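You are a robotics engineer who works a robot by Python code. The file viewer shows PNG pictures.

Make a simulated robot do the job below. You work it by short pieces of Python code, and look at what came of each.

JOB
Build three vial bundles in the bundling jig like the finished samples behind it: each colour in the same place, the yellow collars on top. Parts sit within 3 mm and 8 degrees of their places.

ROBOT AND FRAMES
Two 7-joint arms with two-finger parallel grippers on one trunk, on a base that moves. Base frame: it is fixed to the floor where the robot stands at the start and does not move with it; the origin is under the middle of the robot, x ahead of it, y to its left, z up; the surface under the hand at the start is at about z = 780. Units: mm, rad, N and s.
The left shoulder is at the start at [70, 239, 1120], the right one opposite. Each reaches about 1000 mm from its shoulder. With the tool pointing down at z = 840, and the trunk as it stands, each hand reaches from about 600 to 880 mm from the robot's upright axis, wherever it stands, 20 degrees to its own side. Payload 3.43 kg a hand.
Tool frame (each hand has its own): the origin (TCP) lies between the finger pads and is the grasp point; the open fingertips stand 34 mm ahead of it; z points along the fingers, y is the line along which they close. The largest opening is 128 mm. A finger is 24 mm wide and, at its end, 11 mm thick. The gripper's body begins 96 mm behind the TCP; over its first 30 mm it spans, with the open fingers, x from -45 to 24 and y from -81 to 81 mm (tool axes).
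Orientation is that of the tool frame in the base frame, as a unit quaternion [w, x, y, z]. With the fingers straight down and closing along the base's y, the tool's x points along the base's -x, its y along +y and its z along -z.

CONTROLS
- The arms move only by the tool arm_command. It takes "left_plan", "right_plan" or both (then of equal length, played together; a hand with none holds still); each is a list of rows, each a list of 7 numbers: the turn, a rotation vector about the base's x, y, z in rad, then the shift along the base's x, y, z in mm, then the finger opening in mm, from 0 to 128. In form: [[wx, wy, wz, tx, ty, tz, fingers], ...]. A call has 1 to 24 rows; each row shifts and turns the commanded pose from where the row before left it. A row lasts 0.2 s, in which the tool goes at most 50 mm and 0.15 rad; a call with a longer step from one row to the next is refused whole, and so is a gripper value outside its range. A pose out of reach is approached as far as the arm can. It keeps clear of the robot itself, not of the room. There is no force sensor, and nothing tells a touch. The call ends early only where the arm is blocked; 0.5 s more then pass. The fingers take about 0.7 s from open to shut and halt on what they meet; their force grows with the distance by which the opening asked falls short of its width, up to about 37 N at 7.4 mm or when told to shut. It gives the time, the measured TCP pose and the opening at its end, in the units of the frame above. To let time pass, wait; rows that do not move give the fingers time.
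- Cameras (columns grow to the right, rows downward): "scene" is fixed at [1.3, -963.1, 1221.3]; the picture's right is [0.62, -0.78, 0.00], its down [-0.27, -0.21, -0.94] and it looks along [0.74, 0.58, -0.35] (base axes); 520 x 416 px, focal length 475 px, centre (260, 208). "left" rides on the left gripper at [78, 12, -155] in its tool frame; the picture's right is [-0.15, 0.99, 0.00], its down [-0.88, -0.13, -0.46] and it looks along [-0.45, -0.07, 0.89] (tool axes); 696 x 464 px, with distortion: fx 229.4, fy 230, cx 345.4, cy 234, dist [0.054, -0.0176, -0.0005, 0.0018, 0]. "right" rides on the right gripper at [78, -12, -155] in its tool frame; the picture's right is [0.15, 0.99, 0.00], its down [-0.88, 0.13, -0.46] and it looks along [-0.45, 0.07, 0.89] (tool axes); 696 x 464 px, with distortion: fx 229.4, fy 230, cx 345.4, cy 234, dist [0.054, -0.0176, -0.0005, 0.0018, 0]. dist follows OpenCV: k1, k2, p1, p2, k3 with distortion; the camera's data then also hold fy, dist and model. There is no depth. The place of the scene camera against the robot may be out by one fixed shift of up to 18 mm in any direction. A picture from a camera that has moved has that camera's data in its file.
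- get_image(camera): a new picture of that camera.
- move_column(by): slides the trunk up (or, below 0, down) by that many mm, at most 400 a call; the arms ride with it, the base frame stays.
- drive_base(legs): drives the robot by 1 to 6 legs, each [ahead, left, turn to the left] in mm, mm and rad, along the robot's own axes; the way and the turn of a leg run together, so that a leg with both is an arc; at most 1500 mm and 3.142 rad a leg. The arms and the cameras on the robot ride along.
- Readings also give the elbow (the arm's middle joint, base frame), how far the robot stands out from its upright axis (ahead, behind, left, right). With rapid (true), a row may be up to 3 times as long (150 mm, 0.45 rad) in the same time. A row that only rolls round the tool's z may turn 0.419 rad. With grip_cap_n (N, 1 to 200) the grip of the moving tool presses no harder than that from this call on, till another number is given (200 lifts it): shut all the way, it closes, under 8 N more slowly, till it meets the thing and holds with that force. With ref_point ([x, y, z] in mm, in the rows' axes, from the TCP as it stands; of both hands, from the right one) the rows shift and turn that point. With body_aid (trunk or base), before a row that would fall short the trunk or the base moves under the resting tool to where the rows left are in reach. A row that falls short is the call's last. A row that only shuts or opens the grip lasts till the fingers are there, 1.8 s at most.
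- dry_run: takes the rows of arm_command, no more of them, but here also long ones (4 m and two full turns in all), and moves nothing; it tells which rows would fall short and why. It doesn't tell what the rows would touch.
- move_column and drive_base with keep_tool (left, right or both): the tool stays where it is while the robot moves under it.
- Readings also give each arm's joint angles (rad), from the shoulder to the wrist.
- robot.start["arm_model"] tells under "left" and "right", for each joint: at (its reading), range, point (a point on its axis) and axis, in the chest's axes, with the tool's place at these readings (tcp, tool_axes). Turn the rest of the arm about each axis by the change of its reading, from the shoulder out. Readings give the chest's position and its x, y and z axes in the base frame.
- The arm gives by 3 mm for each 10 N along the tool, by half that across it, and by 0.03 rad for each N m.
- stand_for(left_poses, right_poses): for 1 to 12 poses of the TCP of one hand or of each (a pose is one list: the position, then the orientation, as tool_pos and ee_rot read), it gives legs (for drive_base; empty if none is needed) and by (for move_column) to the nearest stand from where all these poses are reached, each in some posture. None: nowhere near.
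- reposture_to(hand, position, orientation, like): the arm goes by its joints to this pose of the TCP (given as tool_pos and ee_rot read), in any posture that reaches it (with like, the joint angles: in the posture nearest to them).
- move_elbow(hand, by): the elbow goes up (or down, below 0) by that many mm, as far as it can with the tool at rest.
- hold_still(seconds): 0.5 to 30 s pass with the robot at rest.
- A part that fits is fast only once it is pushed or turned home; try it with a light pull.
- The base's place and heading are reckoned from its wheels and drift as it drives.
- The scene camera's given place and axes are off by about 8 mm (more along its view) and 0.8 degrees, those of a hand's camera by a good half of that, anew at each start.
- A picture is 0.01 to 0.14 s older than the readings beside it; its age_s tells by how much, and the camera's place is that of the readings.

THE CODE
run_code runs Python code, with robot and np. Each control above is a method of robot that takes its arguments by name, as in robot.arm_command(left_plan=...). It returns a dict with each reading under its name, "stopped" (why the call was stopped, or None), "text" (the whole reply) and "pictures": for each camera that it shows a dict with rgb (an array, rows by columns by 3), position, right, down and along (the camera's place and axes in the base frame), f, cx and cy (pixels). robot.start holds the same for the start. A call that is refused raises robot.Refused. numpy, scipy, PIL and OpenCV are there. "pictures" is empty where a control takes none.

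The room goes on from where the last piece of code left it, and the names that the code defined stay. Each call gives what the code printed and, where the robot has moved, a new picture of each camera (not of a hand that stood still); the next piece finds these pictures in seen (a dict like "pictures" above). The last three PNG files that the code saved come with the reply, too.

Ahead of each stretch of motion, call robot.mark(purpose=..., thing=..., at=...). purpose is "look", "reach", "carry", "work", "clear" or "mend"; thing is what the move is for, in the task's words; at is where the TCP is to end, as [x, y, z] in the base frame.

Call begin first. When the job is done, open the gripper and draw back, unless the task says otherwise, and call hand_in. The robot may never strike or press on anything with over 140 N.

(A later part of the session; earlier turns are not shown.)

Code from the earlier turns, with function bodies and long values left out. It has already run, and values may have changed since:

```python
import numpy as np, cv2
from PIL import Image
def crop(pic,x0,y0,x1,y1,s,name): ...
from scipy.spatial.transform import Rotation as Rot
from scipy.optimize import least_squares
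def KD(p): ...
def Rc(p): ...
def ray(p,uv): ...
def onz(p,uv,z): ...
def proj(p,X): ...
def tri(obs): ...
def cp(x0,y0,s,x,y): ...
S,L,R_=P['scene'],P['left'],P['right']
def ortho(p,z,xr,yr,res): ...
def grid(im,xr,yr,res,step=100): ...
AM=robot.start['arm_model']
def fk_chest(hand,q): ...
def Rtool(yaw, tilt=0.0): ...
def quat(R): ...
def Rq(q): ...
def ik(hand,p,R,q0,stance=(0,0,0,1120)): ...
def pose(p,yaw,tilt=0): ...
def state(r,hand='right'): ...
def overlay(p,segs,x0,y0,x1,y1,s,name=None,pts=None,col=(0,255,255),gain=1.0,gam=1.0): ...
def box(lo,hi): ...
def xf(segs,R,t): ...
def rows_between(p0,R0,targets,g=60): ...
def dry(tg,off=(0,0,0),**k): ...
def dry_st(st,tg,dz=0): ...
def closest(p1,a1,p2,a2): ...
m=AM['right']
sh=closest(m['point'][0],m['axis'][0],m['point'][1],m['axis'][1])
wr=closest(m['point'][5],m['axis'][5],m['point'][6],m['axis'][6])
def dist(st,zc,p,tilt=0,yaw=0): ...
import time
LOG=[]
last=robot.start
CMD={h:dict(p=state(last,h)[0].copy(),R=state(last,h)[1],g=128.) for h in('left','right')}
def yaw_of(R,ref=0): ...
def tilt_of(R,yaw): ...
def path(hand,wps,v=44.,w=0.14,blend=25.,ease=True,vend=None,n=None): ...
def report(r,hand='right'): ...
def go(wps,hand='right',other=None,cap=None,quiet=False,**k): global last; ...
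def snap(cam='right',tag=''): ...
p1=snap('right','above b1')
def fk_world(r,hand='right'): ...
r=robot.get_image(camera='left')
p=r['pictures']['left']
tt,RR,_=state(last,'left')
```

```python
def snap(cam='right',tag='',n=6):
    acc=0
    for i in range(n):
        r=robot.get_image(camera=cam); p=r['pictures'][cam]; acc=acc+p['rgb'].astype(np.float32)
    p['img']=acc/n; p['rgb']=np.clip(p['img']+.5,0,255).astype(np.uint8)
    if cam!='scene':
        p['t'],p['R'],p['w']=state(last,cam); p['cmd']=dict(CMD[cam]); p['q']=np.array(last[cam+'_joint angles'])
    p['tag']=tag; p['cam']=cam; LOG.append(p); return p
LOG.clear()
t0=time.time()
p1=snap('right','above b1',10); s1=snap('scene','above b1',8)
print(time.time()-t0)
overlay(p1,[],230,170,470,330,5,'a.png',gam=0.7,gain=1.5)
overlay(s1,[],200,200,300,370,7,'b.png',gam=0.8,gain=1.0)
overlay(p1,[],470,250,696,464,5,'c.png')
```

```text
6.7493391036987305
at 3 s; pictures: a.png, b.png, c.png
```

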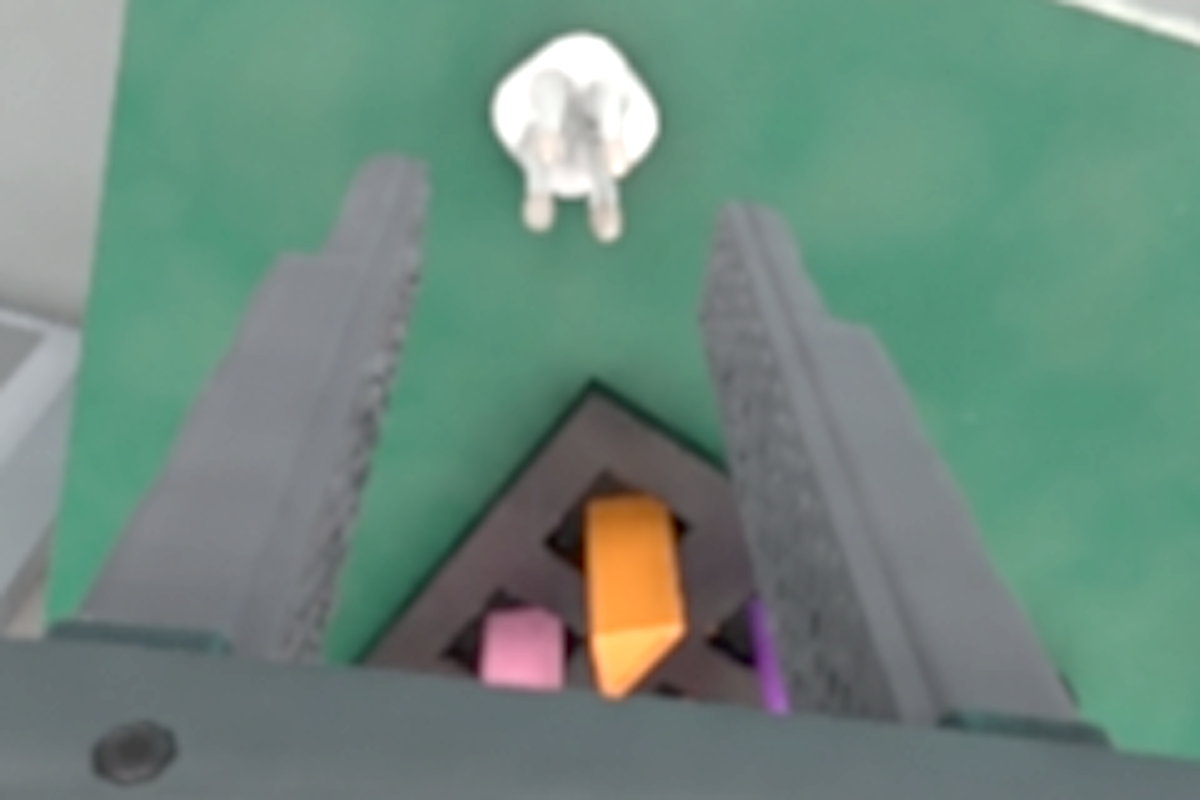

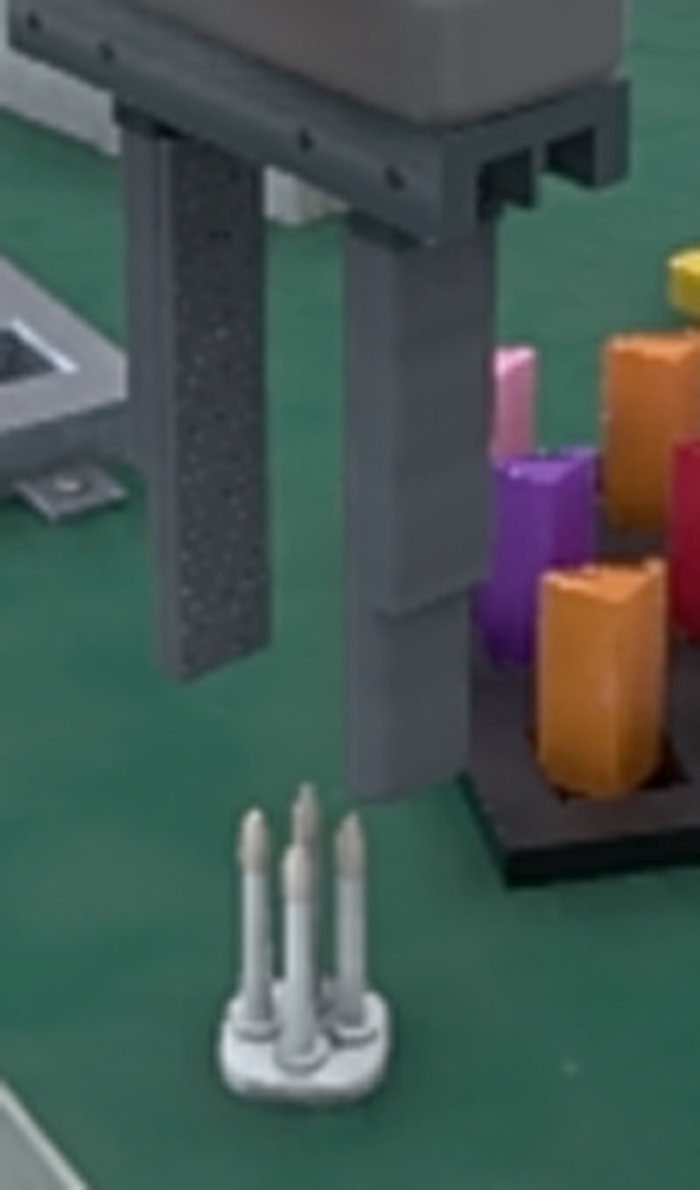

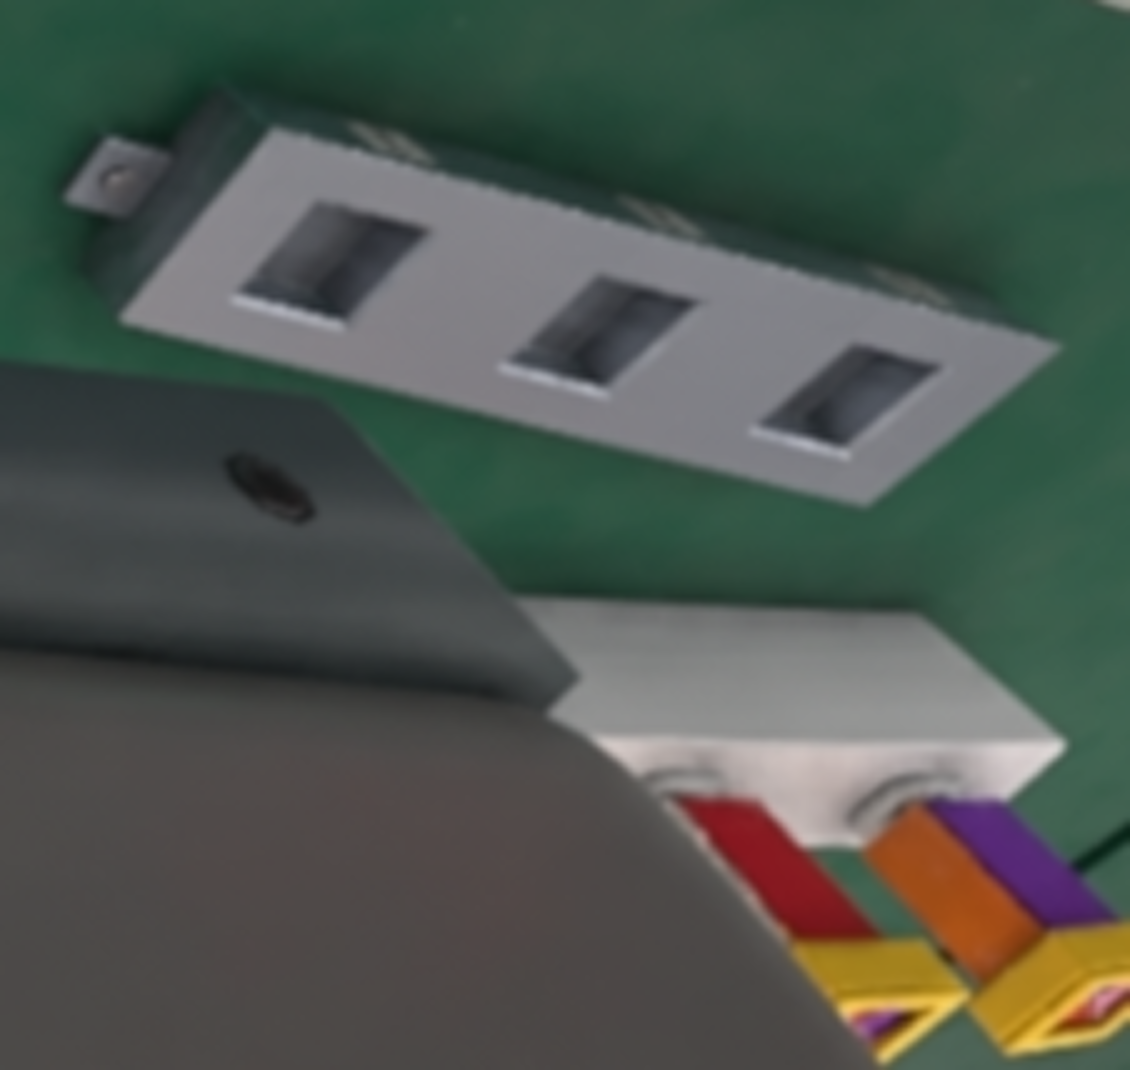

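```python
from scipy.ndimage import map_coordinates, gaussian_filter1d
def img_of(p):
    return p['img'] if 'img' in p else cv2.GaussianBlur(p['rgb'].astype(np.float32),(0,0),0.6)
def find_edges(p,uv,nrm,rng=3.0,mode=None):
    """search along normals; returns offset (px), strength"""
    im=img_of(p); st=0.25; d=np.arange(-rng-1.5,rng+1.5+1e-6,st)
    xy=uv[:,None,:]+d[None,:,None]*nrm[:,None,:]
    tng=np.c_[-nrm[:,1],nrm[:,0]]
    prof=0
    for o in(-0.6,0,0.6):
        q=(xy+o*tng[:,None,:]).astype(np.float32)
        prof=prof+np.stack([map_coordinates(im[...,c],[q[...,1],q[...,0]],order=1,mode='nearest') for c in range(3)],-1)/3
    if mode is not None: prof=mode(prof)[...,None]
    g=gaussian_filter1d(prof,2.2,axis=1,order=1,mode='nearest')/st
    m=np.linalg.norm(g,axis=2); k0=int(1.5/st)
    mm=m.copy(); mm[:,:k0]=0; mm[:,-k0:]=0
    i=mm.argmax(1); ar=np.arange(len(i)); a,b,c=m[ar,i-1],m[ar,i],m[ar,i+1]
    ok=(b>=a)&(b>=c); den=a-2*b+c; off=np.where(np.abs(den)>1e-9,0.5*(a-c)/np.where(den==0,1,den),0)
    return d[i]+np.clip(off,-1,1)*st,np.where(ok,b,0)
def campose(p,pos,Rm):
    q=dict(p); q['position']=np.array(pos,float); q['right'],q['down'],q['along']=Rm.T; return q
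def sample_segs(segs,step=3.,trim=1.5):
    out=[]
    for k,(a,b) in enumerate(segs):
        Ln=np.linalg.norm(np.array(b)-a); n=max(int((Ln-2*trim)/step)+1,1)
        for u in (np.linspace(trim/Ln,1-trim/Ln,n) if n>1 else [0.5]): out.append((k,u))
    o=np.array(out); return o[:,0].astype(int),o[:,1]
def seg_pts(segs,k,u):
    A=np.array([s[0] for s in segs],float);B=np.array([s[1] for s in segs],float)
    return A[k]+(B[k]-A[k])*u[:,None],(B[k]-A[k])
def edge_fit(model,x0,prior,iters=((4,),(2.5,),(1.5,),(1.2,)),step=2.5,trim=2.,thr=4.,verbose=False):
    """model(x)-> list of (pic(with pose), segs, maskfn or None); prior(x)-> residual vector"""
    x=np.array(x0,float)
    for it in iters:
        data=[]
        for p,segs,mask in model(x):
            k,u=sample_segs(segs,step,trim); X,Dv=seg_pts(segs,k,u)
            uv=proj(p,X); tn=proj(p,X+Dv/np.linalg.norm(Dv,axis=1,keepdims=True)*0.5)-uv; tn/=np.linalg.norm(tn,axis=1,keepdims=True)+1e-12
            nr=np.c_[-tn[:,1],tn[:,0]]
            off,sg=find_edges(p,uv,nr,it[0]); H,W=p['rgb'].shape[:2]
            ok=(sg>thr)&(uv[:,0]>4)&(uv[:,0]<W-5)&(uv[:,1]>4)&(uv[:,1]<H-5)
            if mask is not None: ok&=mask(uv,X)
            data.append((k[ok],u[ok],(uv+off[:,None]*nr)[ok],nr[ok],np.clip(sg[ok]/15,0.3,1)))
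        def f(x,raw=False):
            res=[]
            for (p,segs,mask),(k,u,tg,nr,wt) in zip(model(x),data):
                if len(k)==0: res.append(np.zeros(0)); continue
                e=((proj(p,seg_pts(segs,k,u)[0])-tg)*nr).sum(1)
                res.append(e if raw else np.sign(e)*np.sqrt(np.log1p((e/0.4)**2))*wt*1.0)
            return res if raw else np.concatenate(res+[np.atleast_1d(prior(x))])
        def f0(x):
            return np.concatenate([e/0.6*d[4]/np.sqrt(1+np.abs(e)/1.0) for e,d in zip(f(x,True),data)]+[np.atleast_1d(prior(x))])
        r=least_squares(f0 if it[0]>2 else f,x,x_scale=1.0,max_nfev=30); x=r.x
    res=f(x,True)
    try: sd=np.sqrt(np.diag(np.linalg.inv(r.jac.T@r.jac)))
    except Exception: sd=None
    info=dict(rms=[round(float(np.median(np.abs(e))),2) if len(e) else None for e in res],n=[len(e) for e in res],sd=sd,data=data,res=res)
    return x,info
RC0=Rot.from_matrix(np.stack([R_['R'].T@Rc(R_),p1['R'].T@Rc(p1)])).mean().as_matrix()
TC0=np.array([76.,-10,-156])
def finger_segs(w,a0,a1):
    segs=[]
    for s in(-1,1):
        y=s*w/2; A=lambda z:a0+(a1-a0)*(34-z)/100
        segs+=[((-A(32),y,32),(-A(-45),y,-45)),((-a0,y,34),(a0,y,34)),((a0,y+s*0.5,34),(a0,y+s*7,34))]
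        if s>0 or w>100: segs.append(((A(0),y,0),(A(-70),y,-70)))
    return [(np.array(a,float),np.array(b,float)) for a,b in segs]
def fmodel(x):
    Rm=Rot.from_rotvec(np.radians(x[3:6])).as_matrix()@RC0
    return [(campose(p,x[:3],Rm),finger_segs(p['w']+x[8],x[6],x[7]),None) for p in (R_,p1)]
xf0=np.r_[TC0+[2.5,0,0],0,0,0,10.5,12,0]
xF,inf=edge_fit(fmodel,xf0,lambda x:np.r_[(x[:3]-TC0)/4,x[3:6]/0.4,(x[6]-11)/2,(x[7]-12)/2,x[8]/0.7],step=1.5,trim=1.5,thr=2)
print(xF,inf['sd'],inf['rms'],inf['n'])
for (p,segs,_),nm,bx in zip(fmodel(xF),('a.png','b.png'),((170,170,520,340,4),(260,180,440,330,7))):
    overlay(p,segs,*bx,nm,gam=0.7,gain=1.5)
```

```text
[  78.98  -11.96 -154.13   -0.58    0.23   -0.03   11.78   11.66    1.03] [0.27 0.24 0.49 0.06 0.11 0.07 0.13 0.09 0.16] [0.14, 0.2] [191, 173]
at 3 s; pictures: a.png, b.png
```

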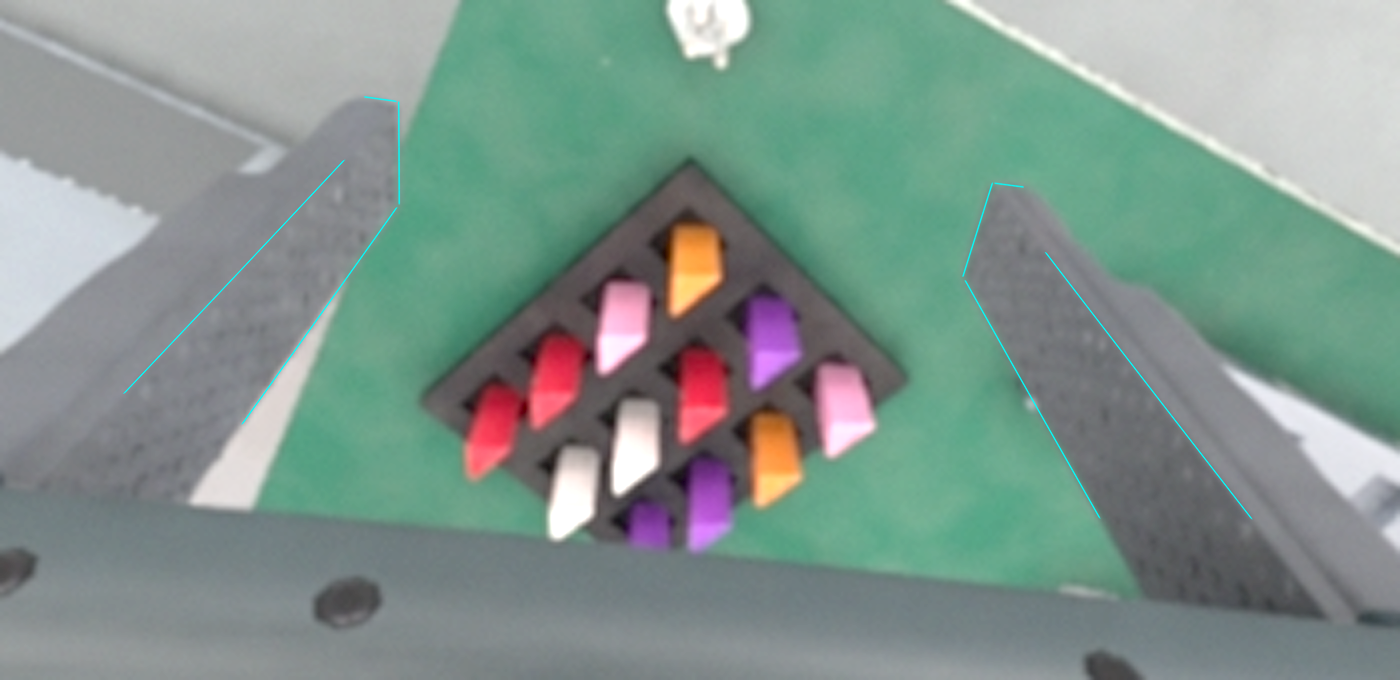

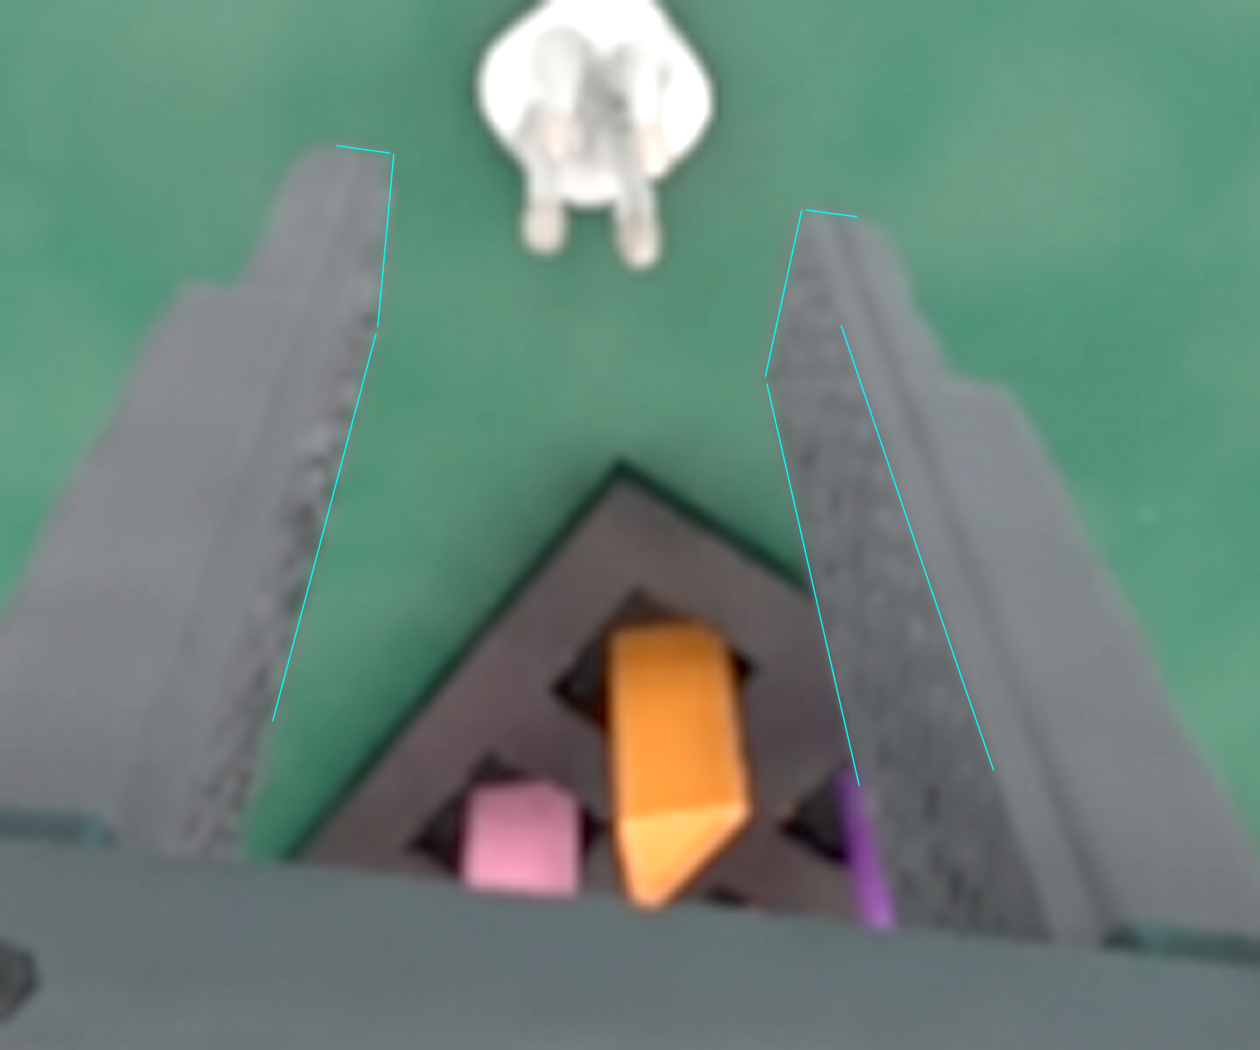

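```python
xF,inf=edge_fit(fmodel,xF,lambda x:np.r_[(x[:3]-[78,-12,-155])/2,x[3:6]/0.4,(x[6]-12)/.1,(x[7]-12)/.1,x[8]/0.7],step=1.5,trim=1.5,thr=2)
print(xF,inf['sd'],inf['rms'],inf['n'])
RC=Rot.from_rotvec(np.radians(xF[3:6])).as_matrix()@RC0; TC=xF[:3].copy()
print(RC.round(4),'\n',RC0.round(4))
def tool_from_cam(p):
    Rt=Rc(p)@RC0.T; return p['position']-Rt@TC0,Rt
def cal(p):
    t,Rt=tool_from_cam(p); q=campose(p,t+Rt@TC,Rt@RC); q['tt'],q['Rt']=t,Rt; return q
def intool(p): return campose(p,TC,RC)
c1=cal(p1); print(c1['tt'],p1['t'])
tips=[cp(280,130,7,*u) for u in [(417,487),(513,500),(499,595),(402,580)]]
for z in (828,833,838): X=onz(c1,tips,z); print(z,X.mean(0),X.round(1).tolist())
def base_segs(x,y,yaw,z0,a=16.5,rc=8.,h=4.):
    pts=[]
    for k in range(4):
        c=np.array([a-rc,a-rc]); 
        for th in np.radians([0,22.5,45,67.5,90]):
            v=c+rc*np.array([np.cos(th),np.sin(th)]); ck,sk=np.cos(k*np.pi/2+np.radians(yaw)),np.sin(k*np.pi/2+np.radians(yaw))
            pts.append([x+ck*v[0]-sk*v[1],y+sk*v[0]+ck*v[1],z0+h])
    pts=np.array(pts); return [(pts[i],pts[(i+1)%len(pts)]) for i in range(len(pts))]
c0=cal(R_)
def bm(x): return [(c,base_segs(x[0],x[1],x[2],780,x[3],x[4],x[5]),None) for c in (c1,)]
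xb,inf=edge_fit(bm,[453,-578,34,16.5,9,3],lambda x:[(x[5]-3)/.1],step=1.2,trim=0.3,thr=8)
print(xb,inf['sd'],inf['rms'])
def pins(x,y,yaw,z,r=9.7): return np.array([[x+r*np.cos(a),y+r*np.sin(a),z] for a in np.radians(yaw+np.arange(4)*90)])
sg=bm(xb)[0][1]+list(zip(pins(*xb[:3],785),pins(*xb[:3],838)))
overlay(c1,sg,315,165,375,230,14,'a.png')
overlay(s1,sg,220,300,270,365,14,'b.png')
overlay(c0,sg,320,150,380,200,14,'c.png')
```

```text
[  79.2   -11.78 -154.16   -0.54    0.17    0.     11.9    11.79    1.17] [0.26 0.23 0.48 0.06 0.11 0.07 0.08 0.07 0.16] [0.17, 0.18] [189, 174]
[[ 0.15 -0.88 -0.45]
 [ 0.99  0.13  0.08]
 [-0.01 -0.45  0.89]] 
 [[ 0.15 -0.88 -0.45]
 [ 0.99  0.13  0.07]
 [-0.   -0.46  0.89]]
[ 447.91 -575.26  896.59] [ 447.4 -575.   897.3]
828 [ 450.16 -573.46  828.  ] [[441.7, -579.0, 828.0], [444.2, -565.2, 828.0], [458.9, -567.7, 828.0], [455.8, -582.0, 828.0]]
833 [ 448.33 -573.44  833.  ] [[440.0, -578.9, 833.0], [442.5, -565.4, 833.0], [456.9, -567.8, 833.0], [453.9, -581.8, 833.0]]
838 [ 446.5  -573.41  838.  ] [[438.4, -578.7, 838.0], [440.8, -565.5, 838.0], [454.8, -567.9, 838.0], [451.9, -581.5, 838.0]]
[ 449.4  -573.53   33.67   17.46   12.06    3.  ] [0.09 0.07 0.9  0.09 0.38 0.1 ] [0.09]
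at 3 s; pictures: a.png, b.png, c.png
```

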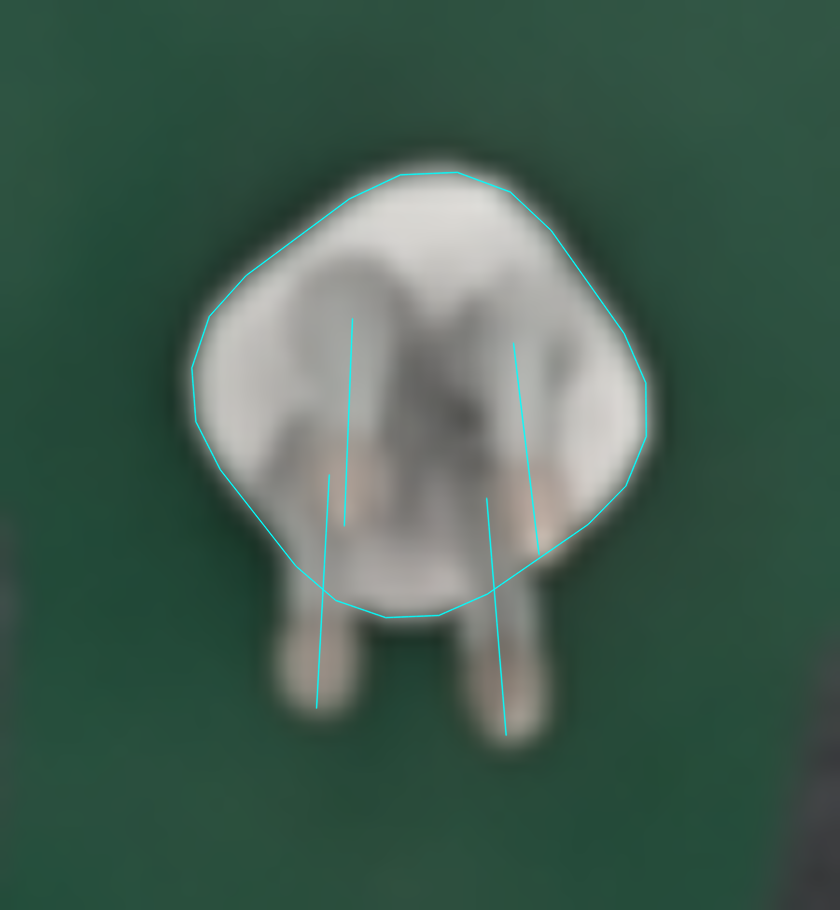

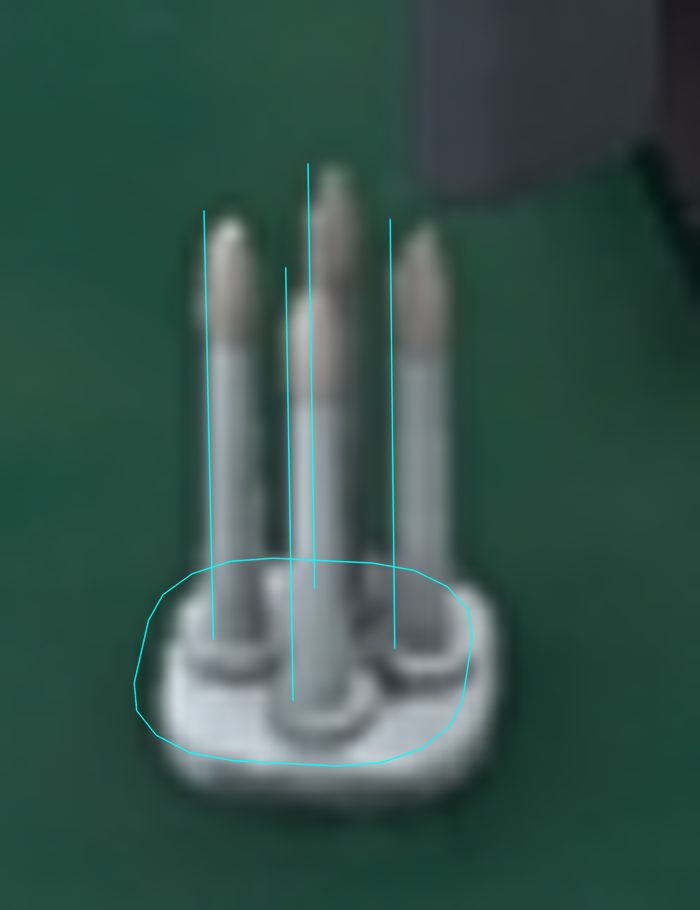

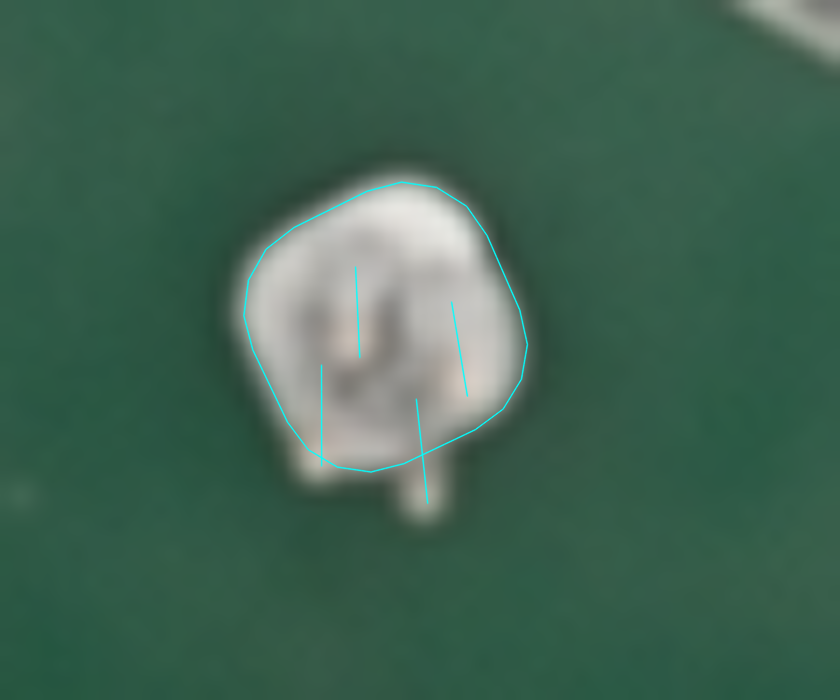

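```python
def sync(p,hand='right'):
    t,Rt=tool_from_cam(p); c=CMD[hand]
    c['p']=t.copy(); c['R']=Rt; c['yaw']=yaw_of(Rt,c['yaw'])
def grip(g,cap=None,hand='right',extra=0):
    global last
    kw={hand+'_plan':[[0,0,0,0,0,0,float(g)]]*(1+extra)}
    if cap: kw['grip_cap_n']=cap
    last=robot.arm_command(**kw); CMD[hand]['g']=float(g); report(last,hand); return last
sync(p1)
robot.mark(purpose='reach',thing='white pin base',at=[449.4,-573.5,840])
go([((449.4,-573.5,870),-10.5,0,42),((449.4,-573.5,840),-10.5,0,34)])
p2=snap('right','at b1'); c2=cal(p2); print(c2['tt'],p2['t'],np.degrees(Rot.from_matrix(c2['Rt']@CMD['right']['R'].T).as_rotvec()))
def bm(x): return [(c,base_segs(x[0],x[1],x[2],780,x[3],x[4],x[5]),None) for c in (c2,)]
overlay(c2,bm(xb)[0][1]+list(zip(pins(*xb[:3],785,10),pins(*xb[:3],838,10))),295,175,395,275,9,'a.png')
```

```text
right t=4.3 tcp [ 451.5 -572.7  839.6] err [ 2.1  0.8 -0.4] rot err deg [ 0.1  -0.12 -0.28] w 33.5 q [-0.43  1.82  0.1   1.9   1.68 -1.17  0.56] stopped None
[ 452.34 -572.99  839.8 ] [ 451.5 -572.7  839.6] [-0.04 -0.22 -0.2 ]
at 4 s; pictures: scene, right, a.png
```

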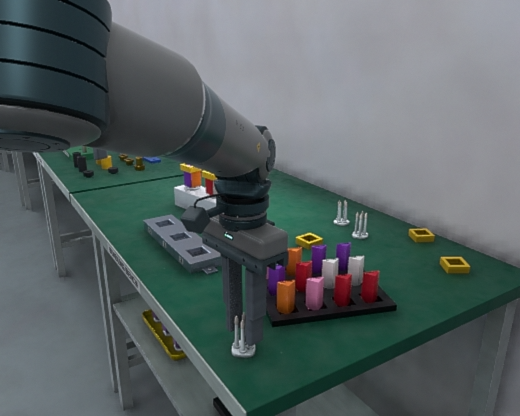

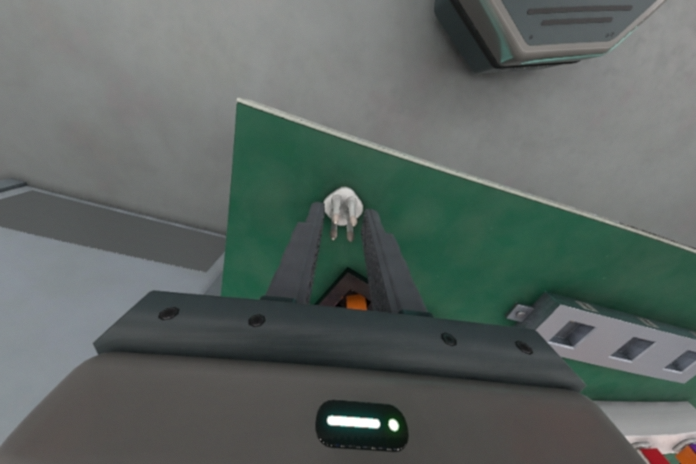

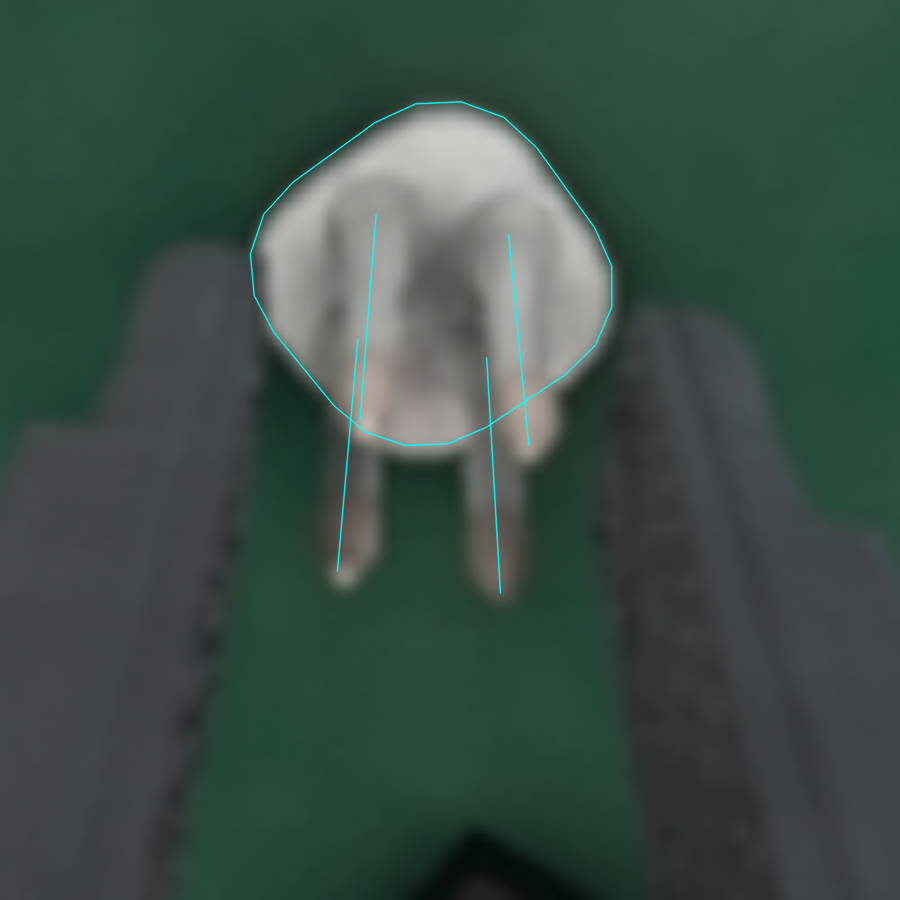

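```python
grip(0,cap=18)
p3=snap('right','gripped b1'); c3=cal(p3); print(c3['tt'],p3['t'])
robot.mark(purpose='carry',thing='white pin base',at=[480,-560,930])
go([((449.4,-573.5,915),-10.5,0,0),((480,-560,935),-5,0,0)])
p4=snap('right','lifted b1'); c4=cal(p4); print(c4['tt'],p4['t'])
a=overlay(c3,[],295,175,395,275,6); b=overlay(c4,[],295,175,395,275,6); Image.fromarray(np.hstack([a,b])).save('a.png')
```

```text
right t=5.2 tcp [ 451.5 -572.6  839.4] err [ 2.1  0.9 -0.6] rot err deg [ 0.11 -0.01 -0.28] w 18.6 q [-0.43  1.82  0.1   1.9   1.68 -1.17  0.56] stopped None
[ 452.28 -572.89  839.67] [ 451.5 -572.6  839.4]
right t=6.8 tcp [ 481.4 -560.2  935.1] err [ 1.4 -0.2  0.1] rot err deg [ 0.34 -0.01 -0.5 ] w 18.5 q [-0.38  1.94  0.2   1.84  1.86 -1.29  0.43] stopped None
[ 482.19 -561.62  934.65] [ 481.4 -560.2  935.1]
at 7 s; pictures: scene, right, a.png
```

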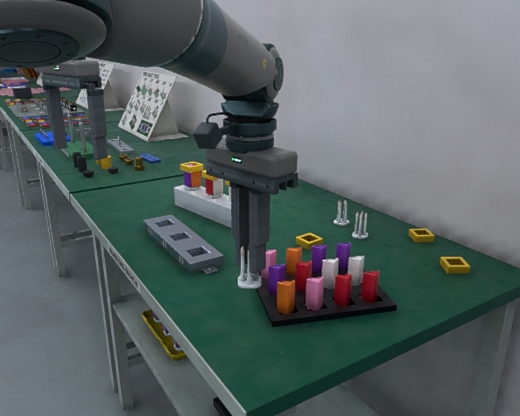

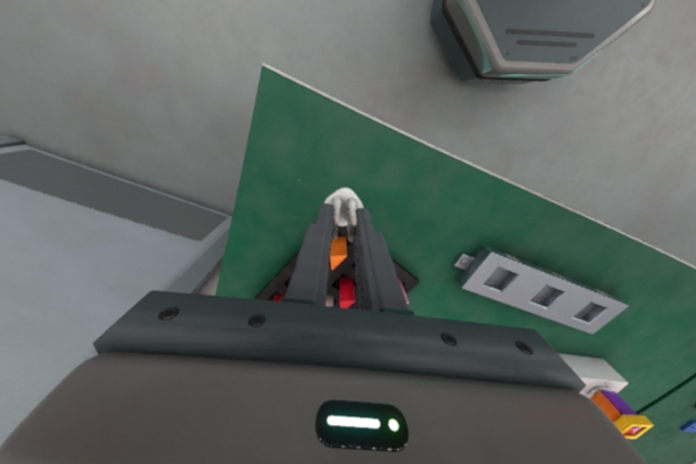

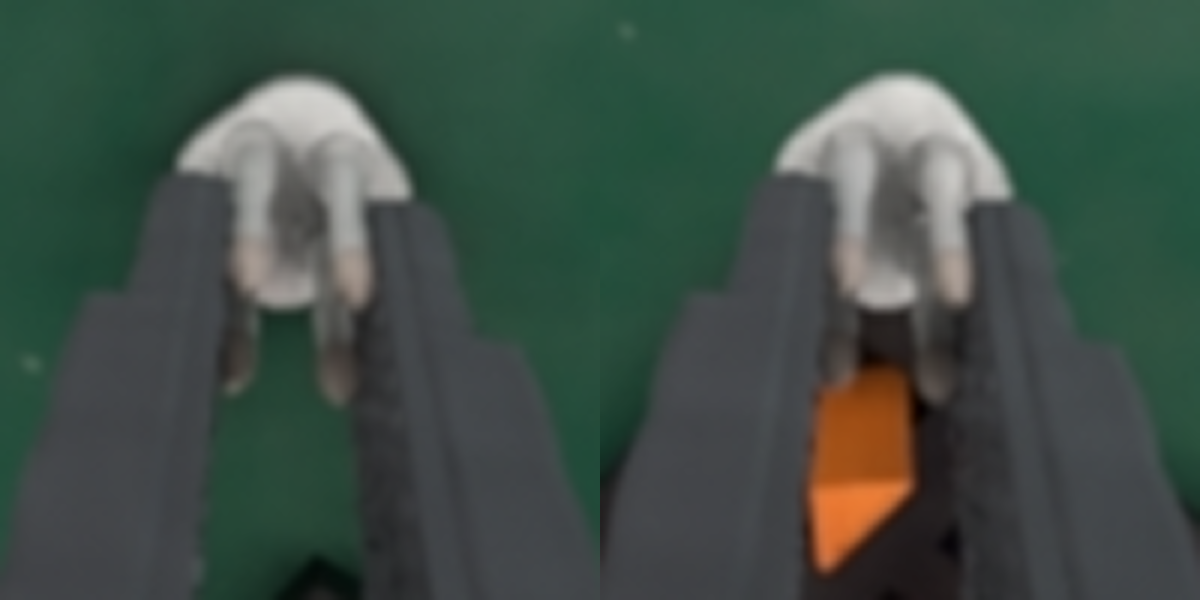

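```python
s4=snap('scene','lifted b1',8); l4=snap('left','start',8)
def Rz(a): return Rot.from_euler('z',a,degrees=True).as_matrix()
def rect(cx,cy,hx,hy,z): 
    c=[np.array([cx+a*hx,cy+b*hy,z]) for a,b in((1,1),(-1,1),(-1,-1),(1,-1))]; return [(c[i],c[(i+1)%4]) for i in range(4)]
def jig_segs(J,pockets=(1,0,-1)):
    x,y,yaw,zt,Lg,W,s,d=J[:8]
    sg=rect(0,0,W/2,Lg/2,0)
    for k in pockets: sg+=rect(0,k*d,s/2,s/2,0)
    return xf(sg,Rz(yaw),np.array([x,y,zt]))
def perturb(p,d): return campose(p,p['position']+d[:3],Rot.from_rotvec(np.radians(d[3:6])).as_matrix()@Rc(p))
def hand_mask(p,margin=3):
    """image mask (True = free) for the gripper's own body and fingers"""
    H,W=p['rgb'].shape[:2]; m=np.full((H,W),255,np.uint8)
    if p.get('cam')=='right':
        cv2.fillPoly(m,[np.array([(0,440),(95,358),(93,343),(150,289),(536,328),(588,385),(600,410),(650,464),(0,464)],np.int32)],0); q=intool(p)
    elif p.get('cam')=='left':
        cv2.fillPoly(m,[np.array([(35,464),(100,400),(100,385),(150,325),(583,278),(643,335),(640,352),(696,388),(696,464)],np.int32)],0); q=campose(p,TCL,RCL)
    else: return m>0
    w=p['w']
    for s in(-1,1):
        for lo,hi in(((-12,w/2,-5),(12,w/2+11,34)),((-12,w/2,-96),(12,w/2+20,-1))):
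            c=np.array([[x,s*y,z] for x in(lo[0],hi[0]) for y in(lo[1],hi[1]) for z in(lo[2],hi[2])],float)
            cv2.fillConvexPoly(m,cv2.convexHull(np.round(proj(q,c)).astype(np.int32)),0)
    return cv2.erode(m,np.ones((2*margin+1,)*2,np.uint8))>0
TCL0=L['R'].T@(L['position']-L['t']); RCL0=L['R'].T@Rc(L); TCL=np.array([78.,12,-155]); RCL=RCL0
def mfn(m):
    def f(uv,X):
        i=np.clip(np.round(uv).astype(int),0,[m.shape[1]-1,m.shape[0]-1]); return m[i[:,1],i[:,0]]
    return f
J0=np.array([649,-224,-20,800,274,72,40,90.])
ims=[]
for p,bx in ((c1,(480,250,696,370)),(c4,(440,230,656,350))):
    ims.append(overlay(p,jig_segs(J0),*bx,5))
Image.fromarray(np.vstack(ims)).save('a.png')
ims=[overlay(l4,jig_segs(J0),200,195,400,295,6),overlay(s4,jig_segs(J0),100,195,300,295,6)]
Image.fromarray(np.vstack(ims)).save('b.png')
overlay(s4,[],160,150,280,240,10,'c.png')
```

```text
at 7 s; pictures: a.png, b.png, c.png
```

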